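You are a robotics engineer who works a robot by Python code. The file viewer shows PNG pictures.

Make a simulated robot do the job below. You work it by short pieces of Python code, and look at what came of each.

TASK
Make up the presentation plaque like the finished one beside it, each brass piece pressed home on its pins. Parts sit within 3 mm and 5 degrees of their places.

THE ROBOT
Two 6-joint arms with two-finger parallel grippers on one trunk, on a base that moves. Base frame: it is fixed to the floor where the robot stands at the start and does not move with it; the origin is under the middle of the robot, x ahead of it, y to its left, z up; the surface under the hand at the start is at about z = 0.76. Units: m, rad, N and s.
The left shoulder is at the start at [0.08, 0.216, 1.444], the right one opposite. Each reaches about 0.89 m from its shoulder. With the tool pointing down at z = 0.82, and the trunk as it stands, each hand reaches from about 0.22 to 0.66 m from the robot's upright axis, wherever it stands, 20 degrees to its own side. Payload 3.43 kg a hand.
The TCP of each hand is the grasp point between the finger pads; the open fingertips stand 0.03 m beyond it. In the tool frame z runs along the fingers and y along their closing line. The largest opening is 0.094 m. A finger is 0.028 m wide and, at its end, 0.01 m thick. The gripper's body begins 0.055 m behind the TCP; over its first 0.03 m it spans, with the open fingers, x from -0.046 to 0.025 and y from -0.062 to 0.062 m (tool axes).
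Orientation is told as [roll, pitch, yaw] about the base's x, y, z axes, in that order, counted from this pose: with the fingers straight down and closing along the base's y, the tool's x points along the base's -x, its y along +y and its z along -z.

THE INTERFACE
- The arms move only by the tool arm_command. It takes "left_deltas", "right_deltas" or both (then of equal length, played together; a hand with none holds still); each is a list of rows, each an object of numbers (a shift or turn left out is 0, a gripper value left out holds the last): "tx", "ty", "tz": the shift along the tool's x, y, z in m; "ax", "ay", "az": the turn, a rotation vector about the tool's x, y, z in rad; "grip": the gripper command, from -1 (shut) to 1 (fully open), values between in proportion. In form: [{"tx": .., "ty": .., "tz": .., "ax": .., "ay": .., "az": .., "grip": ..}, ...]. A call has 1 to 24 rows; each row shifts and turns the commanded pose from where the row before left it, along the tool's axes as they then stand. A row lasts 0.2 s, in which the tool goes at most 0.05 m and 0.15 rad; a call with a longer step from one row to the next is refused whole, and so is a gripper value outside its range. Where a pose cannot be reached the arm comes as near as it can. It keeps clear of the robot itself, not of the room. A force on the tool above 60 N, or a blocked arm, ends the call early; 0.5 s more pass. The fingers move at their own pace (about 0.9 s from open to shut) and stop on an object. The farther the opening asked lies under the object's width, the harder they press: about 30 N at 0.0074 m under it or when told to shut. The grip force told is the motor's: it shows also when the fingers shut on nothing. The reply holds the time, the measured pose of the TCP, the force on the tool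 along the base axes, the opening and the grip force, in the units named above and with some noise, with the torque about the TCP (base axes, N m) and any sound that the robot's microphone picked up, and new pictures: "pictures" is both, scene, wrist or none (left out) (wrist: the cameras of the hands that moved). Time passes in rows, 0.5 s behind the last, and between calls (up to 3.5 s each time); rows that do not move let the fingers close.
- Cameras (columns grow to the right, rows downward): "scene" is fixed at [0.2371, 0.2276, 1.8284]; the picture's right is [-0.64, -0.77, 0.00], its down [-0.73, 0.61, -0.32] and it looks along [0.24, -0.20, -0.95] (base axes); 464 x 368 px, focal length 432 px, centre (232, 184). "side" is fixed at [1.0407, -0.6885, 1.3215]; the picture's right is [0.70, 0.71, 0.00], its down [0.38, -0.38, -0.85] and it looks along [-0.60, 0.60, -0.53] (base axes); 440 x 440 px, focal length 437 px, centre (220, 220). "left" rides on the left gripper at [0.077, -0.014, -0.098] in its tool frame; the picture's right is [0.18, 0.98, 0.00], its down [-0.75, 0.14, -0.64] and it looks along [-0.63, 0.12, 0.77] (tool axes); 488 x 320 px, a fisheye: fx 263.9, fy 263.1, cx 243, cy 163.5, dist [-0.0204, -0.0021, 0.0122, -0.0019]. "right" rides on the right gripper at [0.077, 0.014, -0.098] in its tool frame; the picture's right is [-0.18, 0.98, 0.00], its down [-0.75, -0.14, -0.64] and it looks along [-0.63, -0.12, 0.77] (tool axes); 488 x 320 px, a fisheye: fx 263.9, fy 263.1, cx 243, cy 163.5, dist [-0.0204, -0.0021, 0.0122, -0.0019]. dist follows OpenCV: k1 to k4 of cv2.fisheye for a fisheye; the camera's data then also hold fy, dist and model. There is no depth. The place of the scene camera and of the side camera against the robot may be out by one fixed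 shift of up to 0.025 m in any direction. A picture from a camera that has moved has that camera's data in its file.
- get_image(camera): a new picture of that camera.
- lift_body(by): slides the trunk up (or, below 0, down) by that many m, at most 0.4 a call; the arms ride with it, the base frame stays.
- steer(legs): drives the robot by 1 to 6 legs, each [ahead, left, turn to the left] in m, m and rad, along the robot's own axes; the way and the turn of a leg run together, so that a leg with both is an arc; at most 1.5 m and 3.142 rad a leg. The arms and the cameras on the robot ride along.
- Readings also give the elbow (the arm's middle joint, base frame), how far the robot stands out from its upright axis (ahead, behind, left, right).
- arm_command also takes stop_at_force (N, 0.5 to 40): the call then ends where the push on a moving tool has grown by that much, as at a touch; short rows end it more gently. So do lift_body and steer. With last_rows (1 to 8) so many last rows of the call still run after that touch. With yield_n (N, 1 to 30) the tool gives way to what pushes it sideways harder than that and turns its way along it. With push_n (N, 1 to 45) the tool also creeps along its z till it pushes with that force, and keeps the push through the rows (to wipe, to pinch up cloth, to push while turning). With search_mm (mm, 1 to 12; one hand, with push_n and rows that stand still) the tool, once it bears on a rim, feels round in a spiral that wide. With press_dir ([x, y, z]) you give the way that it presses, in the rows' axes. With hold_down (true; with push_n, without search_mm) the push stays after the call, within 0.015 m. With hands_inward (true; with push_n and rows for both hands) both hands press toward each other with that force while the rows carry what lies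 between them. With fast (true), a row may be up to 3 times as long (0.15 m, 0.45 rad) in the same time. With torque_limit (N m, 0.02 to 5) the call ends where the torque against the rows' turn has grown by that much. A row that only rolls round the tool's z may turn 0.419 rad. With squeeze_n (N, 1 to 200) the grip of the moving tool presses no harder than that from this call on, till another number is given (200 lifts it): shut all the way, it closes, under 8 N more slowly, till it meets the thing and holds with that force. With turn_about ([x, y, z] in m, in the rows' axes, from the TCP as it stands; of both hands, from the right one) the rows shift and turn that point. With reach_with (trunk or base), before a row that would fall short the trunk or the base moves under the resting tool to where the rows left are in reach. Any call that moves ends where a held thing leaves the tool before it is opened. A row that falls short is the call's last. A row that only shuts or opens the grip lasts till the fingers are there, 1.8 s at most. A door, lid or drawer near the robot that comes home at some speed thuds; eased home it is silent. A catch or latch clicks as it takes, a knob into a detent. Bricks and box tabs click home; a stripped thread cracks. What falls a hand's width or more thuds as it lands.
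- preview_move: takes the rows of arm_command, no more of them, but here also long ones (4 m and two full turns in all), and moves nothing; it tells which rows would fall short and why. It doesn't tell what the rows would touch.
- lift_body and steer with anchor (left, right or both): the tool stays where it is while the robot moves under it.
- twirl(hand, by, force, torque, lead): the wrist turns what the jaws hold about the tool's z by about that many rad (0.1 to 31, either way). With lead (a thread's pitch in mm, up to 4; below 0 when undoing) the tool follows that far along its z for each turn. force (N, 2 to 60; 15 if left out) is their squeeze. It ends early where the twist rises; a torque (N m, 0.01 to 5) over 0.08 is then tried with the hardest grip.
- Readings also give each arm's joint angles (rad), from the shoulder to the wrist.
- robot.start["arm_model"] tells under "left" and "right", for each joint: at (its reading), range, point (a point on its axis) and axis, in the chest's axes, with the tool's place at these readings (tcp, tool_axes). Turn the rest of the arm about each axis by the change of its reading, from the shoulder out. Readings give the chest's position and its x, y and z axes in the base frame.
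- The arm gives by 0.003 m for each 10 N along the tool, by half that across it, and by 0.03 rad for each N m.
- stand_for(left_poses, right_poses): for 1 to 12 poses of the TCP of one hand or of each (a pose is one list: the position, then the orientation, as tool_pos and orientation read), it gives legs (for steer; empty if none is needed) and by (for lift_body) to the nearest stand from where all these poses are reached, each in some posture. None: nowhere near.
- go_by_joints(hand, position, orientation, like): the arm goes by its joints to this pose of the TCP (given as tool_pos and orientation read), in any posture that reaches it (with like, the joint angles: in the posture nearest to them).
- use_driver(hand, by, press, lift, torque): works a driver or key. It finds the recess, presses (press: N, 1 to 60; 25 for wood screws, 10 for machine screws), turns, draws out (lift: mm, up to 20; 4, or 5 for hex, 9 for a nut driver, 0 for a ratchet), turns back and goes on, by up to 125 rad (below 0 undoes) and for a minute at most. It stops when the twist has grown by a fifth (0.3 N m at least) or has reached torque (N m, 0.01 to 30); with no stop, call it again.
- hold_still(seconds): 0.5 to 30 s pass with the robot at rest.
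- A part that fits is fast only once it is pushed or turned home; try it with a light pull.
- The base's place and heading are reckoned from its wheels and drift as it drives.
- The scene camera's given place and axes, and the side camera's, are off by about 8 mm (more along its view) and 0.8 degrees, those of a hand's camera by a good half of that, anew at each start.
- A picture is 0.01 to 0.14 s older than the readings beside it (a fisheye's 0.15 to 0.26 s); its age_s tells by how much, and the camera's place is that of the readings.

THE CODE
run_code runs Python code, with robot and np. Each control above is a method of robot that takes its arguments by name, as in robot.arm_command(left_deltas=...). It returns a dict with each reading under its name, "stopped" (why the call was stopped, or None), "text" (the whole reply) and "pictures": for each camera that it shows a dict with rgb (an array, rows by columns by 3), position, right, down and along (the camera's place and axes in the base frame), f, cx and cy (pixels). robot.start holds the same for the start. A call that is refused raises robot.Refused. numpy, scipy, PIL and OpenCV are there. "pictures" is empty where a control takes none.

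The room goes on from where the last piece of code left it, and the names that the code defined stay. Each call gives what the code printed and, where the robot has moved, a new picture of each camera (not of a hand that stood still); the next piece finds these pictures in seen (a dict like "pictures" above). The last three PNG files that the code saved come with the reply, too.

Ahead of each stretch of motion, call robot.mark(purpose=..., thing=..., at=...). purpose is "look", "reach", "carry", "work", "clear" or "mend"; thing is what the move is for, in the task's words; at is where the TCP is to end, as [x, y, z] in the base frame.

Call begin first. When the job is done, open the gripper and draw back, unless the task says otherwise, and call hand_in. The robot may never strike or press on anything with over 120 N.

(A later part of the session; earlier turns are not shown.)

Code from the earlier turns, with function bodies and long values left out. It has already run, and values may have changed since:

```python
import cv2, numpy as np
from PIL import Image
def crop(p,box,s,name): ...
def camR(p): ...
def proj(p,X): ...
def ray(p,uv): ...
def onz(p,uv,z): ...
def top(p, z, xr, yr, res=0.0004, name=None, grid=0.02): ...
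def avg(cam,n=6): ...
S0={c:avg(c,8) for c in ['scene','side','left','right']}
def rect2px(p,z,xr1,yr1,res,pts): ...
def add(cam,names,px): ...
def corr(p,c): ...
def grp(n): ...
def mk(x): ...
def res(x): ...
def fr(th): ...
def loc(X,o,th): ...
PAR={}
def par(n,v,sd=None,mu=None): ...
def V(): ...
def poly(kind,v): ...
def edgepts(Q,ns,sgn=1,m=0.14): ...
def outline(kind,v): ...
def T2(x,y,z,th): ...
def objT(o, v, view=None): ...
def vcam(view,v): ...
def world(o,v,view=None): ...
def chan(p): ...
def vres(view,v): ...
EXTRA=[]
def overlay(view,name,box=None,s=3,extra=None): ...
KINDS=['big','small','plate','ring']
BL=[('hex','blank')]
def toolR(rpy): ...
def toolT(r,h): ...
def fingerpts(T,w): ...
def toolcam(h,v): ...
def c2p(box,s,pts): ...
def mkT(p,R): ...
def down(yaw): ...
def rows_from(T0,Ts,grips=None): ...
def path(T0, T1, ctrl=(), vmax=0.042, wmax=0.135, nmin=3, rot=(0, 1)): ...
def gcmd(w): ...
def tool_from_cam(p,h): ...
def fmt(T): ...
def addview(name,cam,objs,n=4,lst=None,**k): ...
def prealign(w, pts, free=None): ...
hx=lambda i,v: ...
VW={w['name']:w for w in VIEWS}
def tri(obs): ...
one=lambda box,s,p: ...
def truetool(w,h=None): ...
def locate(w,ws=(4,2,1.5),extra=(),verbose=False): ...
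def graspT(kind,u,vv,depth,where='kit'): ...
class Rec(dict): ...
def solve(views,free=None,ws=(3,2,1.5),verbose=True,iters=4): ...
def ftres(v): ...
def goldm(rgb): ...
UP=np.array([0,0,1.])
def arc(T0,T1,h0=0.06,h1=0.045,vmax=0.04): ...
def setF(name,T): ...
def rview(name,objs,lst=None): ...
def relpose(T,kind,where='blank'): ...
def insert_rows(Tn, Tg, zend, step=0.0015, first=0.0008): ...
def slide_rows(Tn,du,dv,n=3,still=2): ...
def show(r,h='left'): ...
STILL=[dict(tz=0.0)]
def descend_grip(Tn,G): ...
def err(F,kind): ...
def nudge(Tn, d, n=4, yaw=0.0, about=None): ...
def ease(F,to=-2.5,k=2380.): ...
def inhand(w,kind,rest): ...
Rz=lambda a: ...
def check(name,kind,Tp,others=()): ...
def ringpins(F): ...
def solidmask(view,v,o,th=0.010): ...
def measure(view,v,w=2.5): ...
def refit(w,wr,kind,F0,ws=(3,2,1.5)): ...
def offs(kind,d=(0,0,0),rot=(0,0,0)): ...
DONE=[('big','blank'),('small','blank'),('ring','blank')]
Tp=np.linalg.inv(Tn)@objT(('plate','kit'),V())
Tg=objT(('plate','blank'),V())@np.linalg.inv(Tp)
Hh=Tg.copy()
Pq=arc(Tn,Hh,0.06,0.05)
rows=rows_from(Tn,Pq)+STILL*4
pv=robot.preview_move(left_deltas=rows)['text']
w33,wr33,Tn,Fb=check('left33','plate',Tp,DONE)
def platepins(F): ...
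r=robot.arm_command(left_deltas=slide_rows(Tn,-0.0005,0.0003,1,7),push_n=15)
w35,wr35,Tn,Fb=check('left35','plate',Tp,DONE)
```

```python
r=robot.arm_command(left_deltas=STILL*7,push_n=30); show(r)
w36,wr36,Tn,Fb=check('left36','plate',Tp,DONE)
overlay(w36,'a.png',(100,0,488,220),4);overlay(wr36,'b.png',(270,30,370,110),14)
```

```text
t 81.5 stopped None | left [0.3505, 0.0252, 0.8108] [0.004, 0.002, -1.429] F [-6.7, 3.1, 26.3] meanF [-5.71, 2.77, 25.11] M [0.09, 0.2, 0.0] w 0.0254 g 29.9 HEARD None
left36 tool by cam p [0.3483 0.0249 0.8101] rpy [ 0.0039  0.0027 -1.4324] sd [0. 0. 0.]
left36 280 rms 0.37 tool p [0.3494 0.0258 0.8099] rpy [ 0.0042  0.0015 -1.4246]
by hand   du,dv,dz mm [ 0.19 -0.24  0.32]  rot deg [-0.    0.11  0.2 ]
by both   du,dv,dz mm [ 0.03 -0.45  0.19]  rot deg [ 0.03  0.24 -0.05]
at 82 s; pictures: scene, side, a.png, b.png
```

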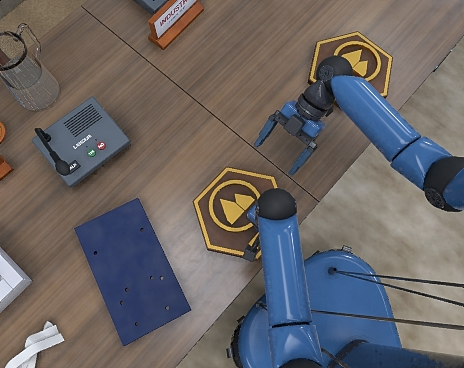

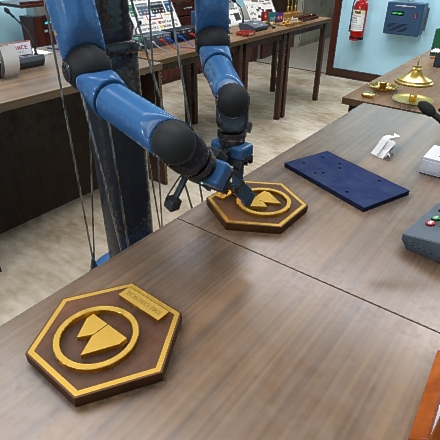

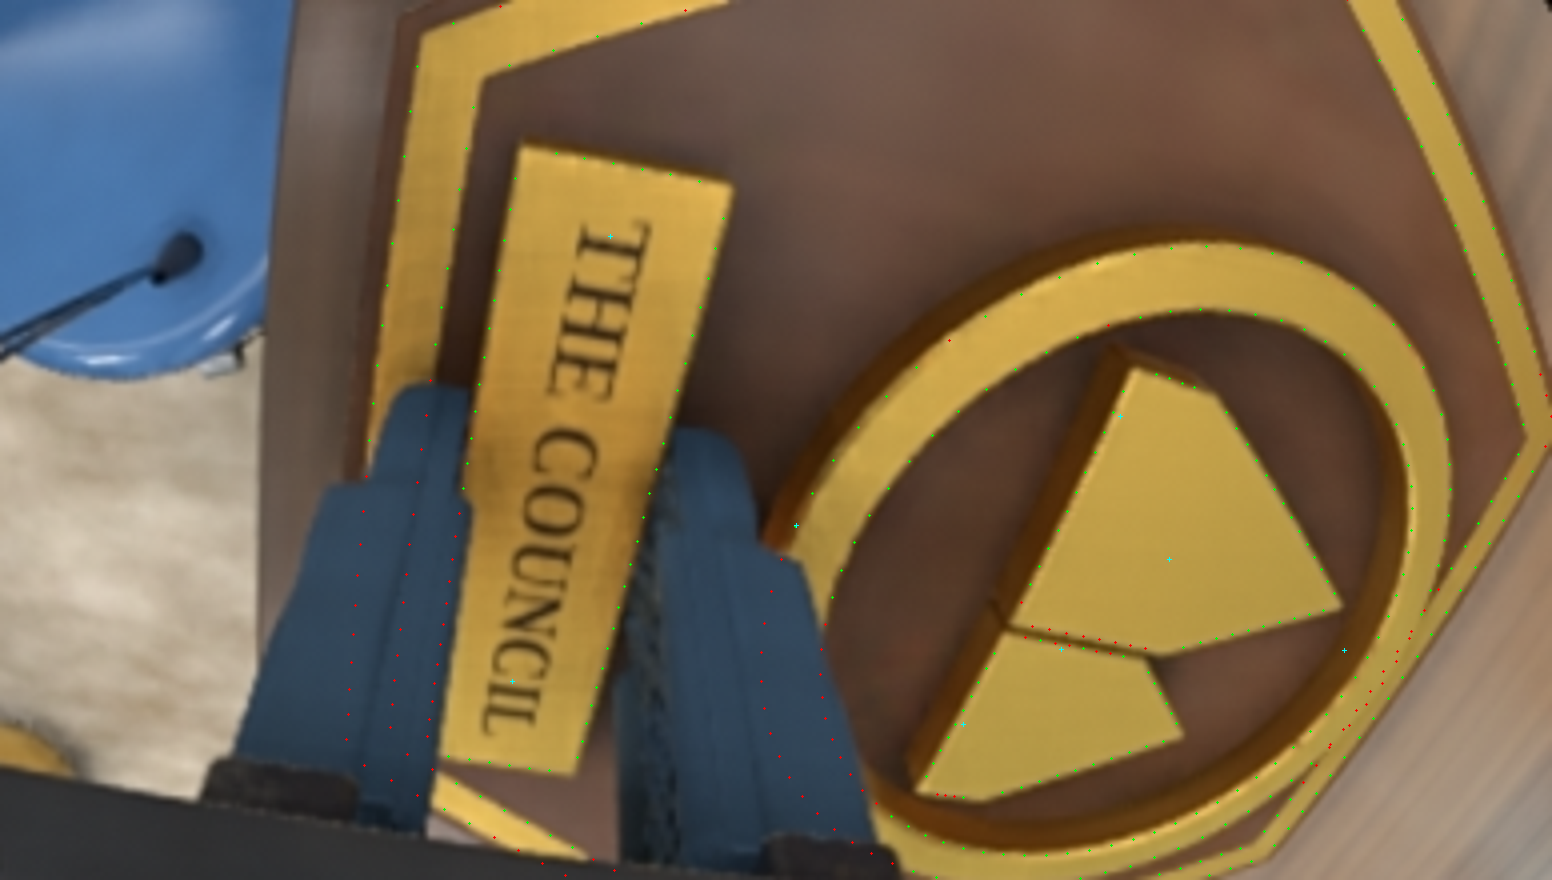

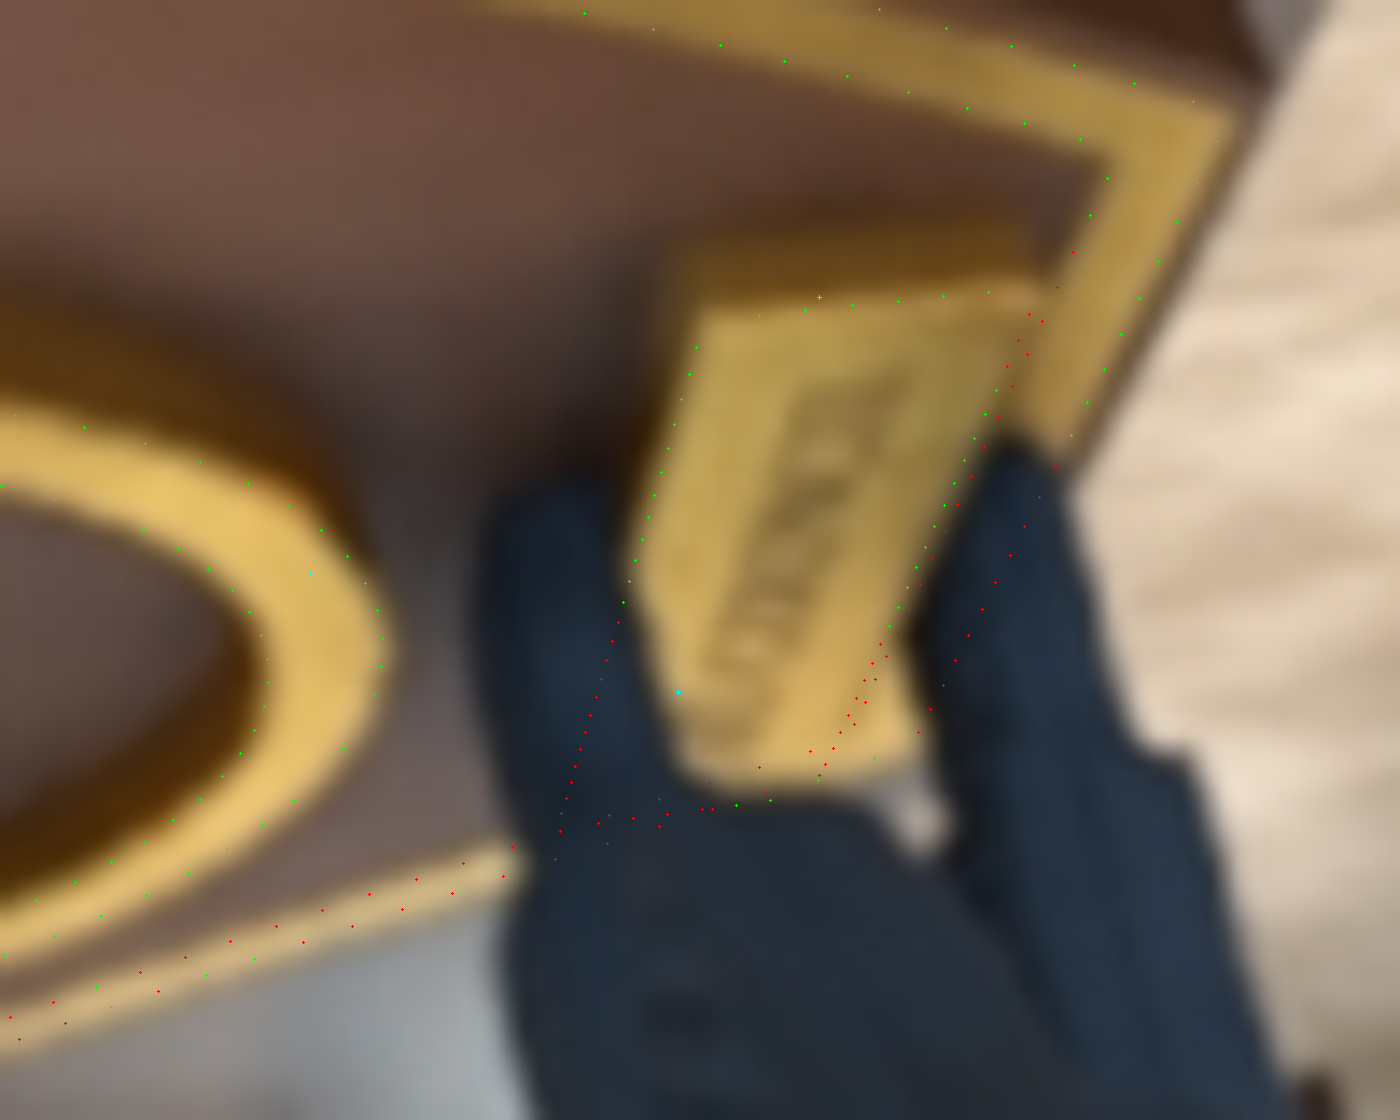

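```python
r=robot.arm_command(left_deltas=ease(26.3,-2.8)); show(r)
w37,wr37,Tn,Fb=check('left37','plate',Tp,DONE)
```

```text
t 83.0 stopped None | left [0.3506, 0.0257, 0.8109] [0.001, 0.003, -1.433] F [-2.3, -2.0, -5.4] meanF [-1.59, -1.92, -5.91] M [-0.03, 0.07, -0.08] w 0.0254 g 29.8 HEARD None
left37 tool by cam p [0.3493 0.0262 0.8109] rpy [ 0.0008  0.0012 -1.4338] sd [0. 0. 0.]
left37 278 rms 0.37 tool p [0.3495 0.0258 0.81  ] rpy [ 0.0008  0.0017 -1.4242]
by hand   du,dv,dz mm [ 0.2  -0.22  0.41]  rot deg [-0.2   0.12  0.23]
by both   du,dv,dz mm [-0.1  -0.44  0.4 ]  rot deg [-0.09  0.36 -0.06]
at 83 s; pictures: scene, side
```

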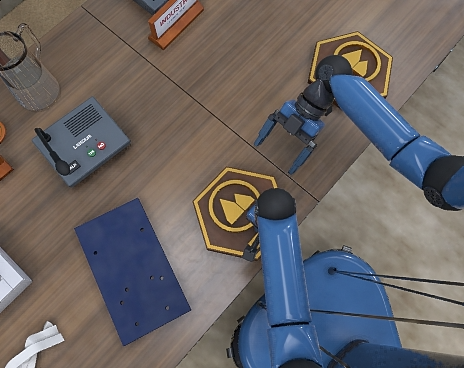

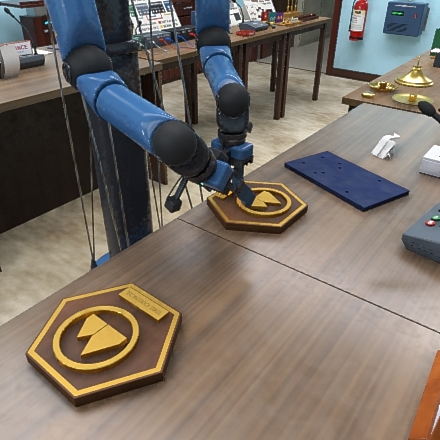

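```python
r=robot.arm_command(left_deltas=STILL*8,push_n=34); show(r)
w38,wr38,Tn,Fb=check('left38','plate',Tp,DONE)
r=robot.arm_command(left_deltas=ease(r['left_ft_force'][2],1.0,2650.)[:-1]); show(r)
w39,wr39,Tn,Fb=check('left39','plate',Tp,DONE)
```

```text
t 84.8 stopped None | left [0.3508, 0.0274, 0.8099] [0.001, 0.001, -1.433] F [-8.1, 4.0, 32.5] meanF [-5.71, 3.54, 25.39] M [0.0, 0.34, -0.05] w 0.0254 g 29.9 HEARD None
left38 tool by cam p [0.3494 0.0268 0.8097] rpy [ 0.0014 -0.0006 -1.4347] sd [0. 0. 0.]
left38 278 rms 0.37 tool p [0.3495 0.0258 0.8092] rpy [ 0.0002 -0.0007 -1.4241]
by hand   du,dv,dz mm [ 0.32 -0.25 -0.36]  rot deg [-0.23 -0.01  0.24]
by both   du,dv,dz mm [-0.04 -0.44  0.18]  rot deg [-0.29  0.13 -0.07]
t 86.1 stopped None | left [0.3508, 0.0274, 0.8099] [0.001, 0.001, -1.433] F [-1.2, -0.1, -0.8] meanF [-0.5, 0.49, -0.3] M [-0.09, 0.09, -0.11] w 0.0254 g 30.3 HEARD None
left39 tool by cam p [0.3494 0.0268 0.8097] rpy [ 0.001  -0.0005 -1.4347] sd [0. 0. 0.]
left39 279 rms 0.37 tool p [0.3495 0.0257 0.8092] rpy [-0.     -0.0005 -1.4238]
by hand   du,dv,dz mm [ 0.35 -0.24 -0.38]  rot deg [-0.24 -0.    0.25]
by both   du,dv,dz mm [-0.07 -0.45  0.23]  rot deg [-0.3   0.16 -0.1 ]
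at 86 s; pictures: scene, side
```

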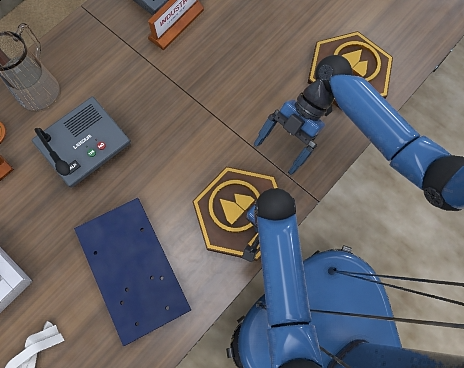

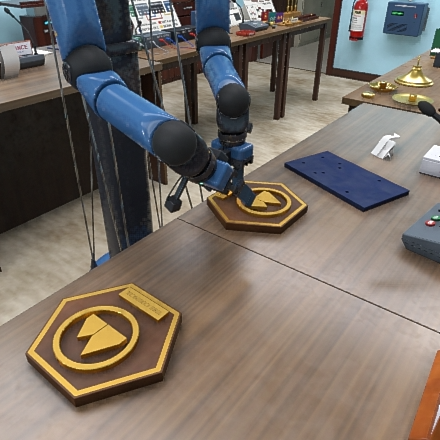

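```python
E=mkT([0.42,0.21,0.98],down(V()['blank'][2]-np.pi/2))
robot.mark(purpose='clear',thing='brass name plate',at=E[:3,3].tolist())
r=robot.arm_command(left_deltas=[dict(grip=gcmd(0.034))]); show(r)
a=Tn[:3,3]; Pq=path(Tn,E,ctrl=[a+UP*0.07,a+UP*0.13],vmax=0.035)
gr=[gcmd(0.034) if T[2,3]-a[2]<0.035 else 1.0 for T in Pq]
r=robot.arm_command(left_deltas=rows_from(Tn,Pq,gr)+STILL*3); show(r)
ALL=[(k,'blank') for k in KINDS]
wf=addview('leftF','left',BL+ALL,lst=[]); locate(wf)
fo=[]
for k in KINDS:
    setF('F_end_'+k,objT((k,'blank'),V())); fo.append((k,'F_end_'+k))
PAR['F_end_ring']['sd'][3]=1e-5
wf['objs']=BL+fo; wrf=rview('rightF',BL+fo)
sv=EXTRA[:]; EXTRA[:]=[]; solve([wf,wrf],free=[wf['jit'],wrf['jit']]+[o[1] for o in fo],ws=(2.5,1.5),verbose=[])
for o in fo: print(o[0],relpose(objT(o,V()),o[0]))
wsc=addview('sceneF','scene',[('hex','B_now')],lst=[],hw='B_now'); solve([wsc],free=['B_now'],ws=(2,1.5),verbose=['B_now']); EXTRA[:]=sv; print('start',V()['blank'])
def plaqueview(w,T,zoff):
    q=vcam(w,V()); us=np.arange(-0.135,0.135,0.0004); U,W=np.meshgrid(us,-us); X=np.stack([U,W,np.full_like(U,zoff)],-1)@T[:3,:3].T+T[:3,3]
    uv=proj(q,X).astype(np.float32); return cv2.remap(w['p']['rgb'],uv[...,0],uv[...,1],cv2.INTER_CUBIC)
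Image.fromarray(np.hstack([plaqueview(VW['side0'],objT(('hex','model'),V()),0.009),plaqueview(wf,objT(('hex','blank'),V()),0.009)])).save('a.png')
Image.fromarray(wrf['p']['rgb'][0:130,130:370][::-1,::-1]).resize((1440,780),Image.BICUBIC).save('b.png')
Image.fromarray(np.clip(np.abs(wsc['p']['f32']-S0['scene']['f32'])*3,0,255).astype(np.uint8)).resize((928,736)).save('c.png')
```

```text
t 86.9 stopped None | left [0.3512, 0.0272, 0.8099] [0.0, 0.0, -1.434] F [0.8, -0.3, 3.3] meanF [-0.36, 0.35, 1.59] M [0.0, 0.03, 0.06] w 0.0344 g 0.1 HEARD None
t 90.2 stopped None | left [0.4195, 0.2104, 0.9791] [0.006, 0.006, -1.423] F [0.3, 0.6, 0.5] meanF [-0.41, 0.39, 0.21] M [0.01, -0.04, 0.02] w 0.0941 g 0.1 HEARD None
leftF tool by cam p [0.4187 0.2106 0.9799] rpy [ 0.0066  0.005  -1.4248] sd [0. 0. 0.]
leftF 405 rms 0.24 tool p [0.4174 0.2105 0.9782] rpy [ 0.007   0.0011 -1.4159]
big du,dv,dz mm [ 0.37 -0.05 -0.39]  rot deg [ 0.27  0.76 -0.09]
small du,dv,dz mm [ 0.2  -0.23  0.08]  rot deg [ 0.08  0.4  -0.24]
plate du,dv,dz mm [ 0.05 -0.98 -1.17]  rot deg [ 2.04 -1.14  0.22]
ring du,dv,dz mm [ 0.19 -0.19 -0.23]  rot deg [-0.14 -0.06 -0.  ]
sceneF 224 rms px 0.146 med 0.072 
B_now [0.4256 0.0378 0.1368] +- [0.0001 0.0001 0.0016]
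start [0.4262 0.0376 0.1446]
at 90 s; pictures: scene, left, side, a.png, b.png, c.png
```

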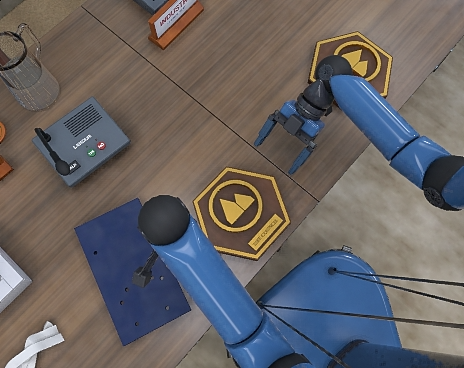

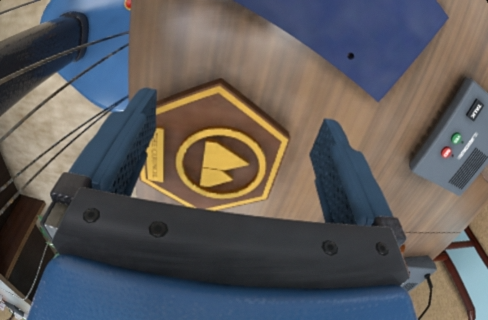

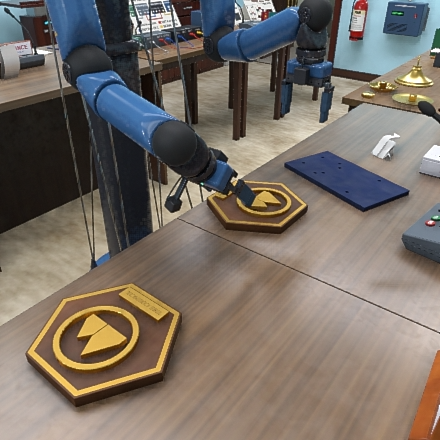

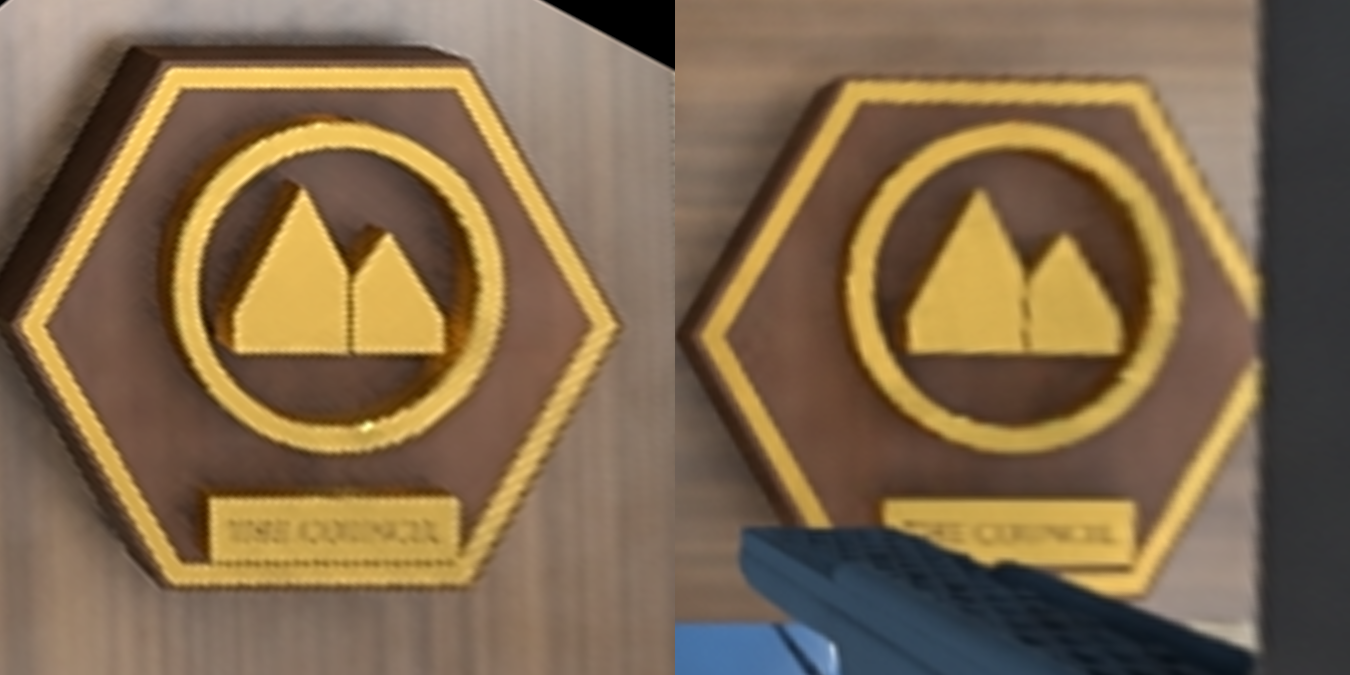

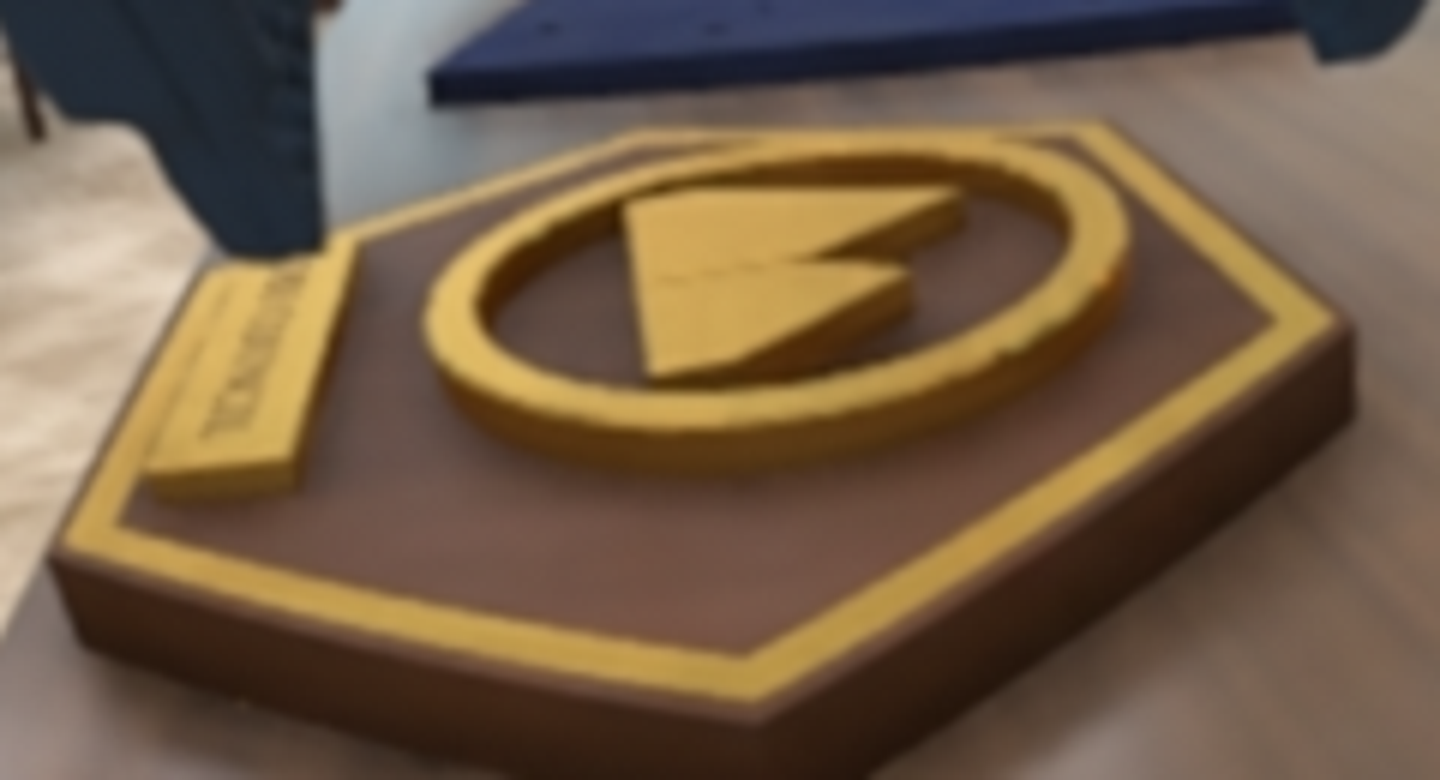

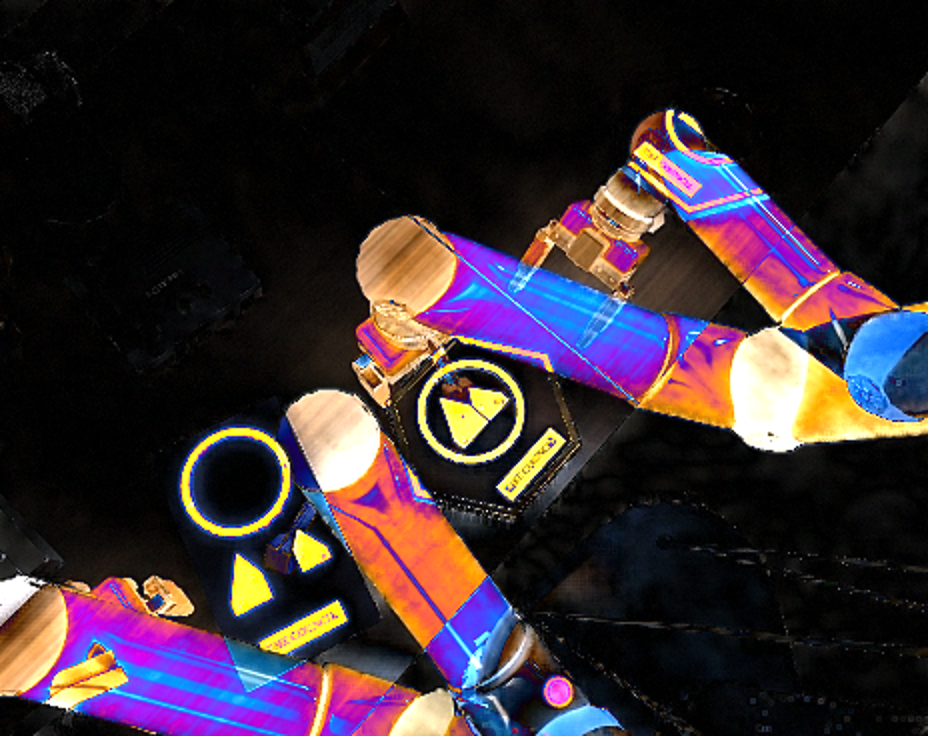

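Request:
hand_in()

```text
Handed in.
```

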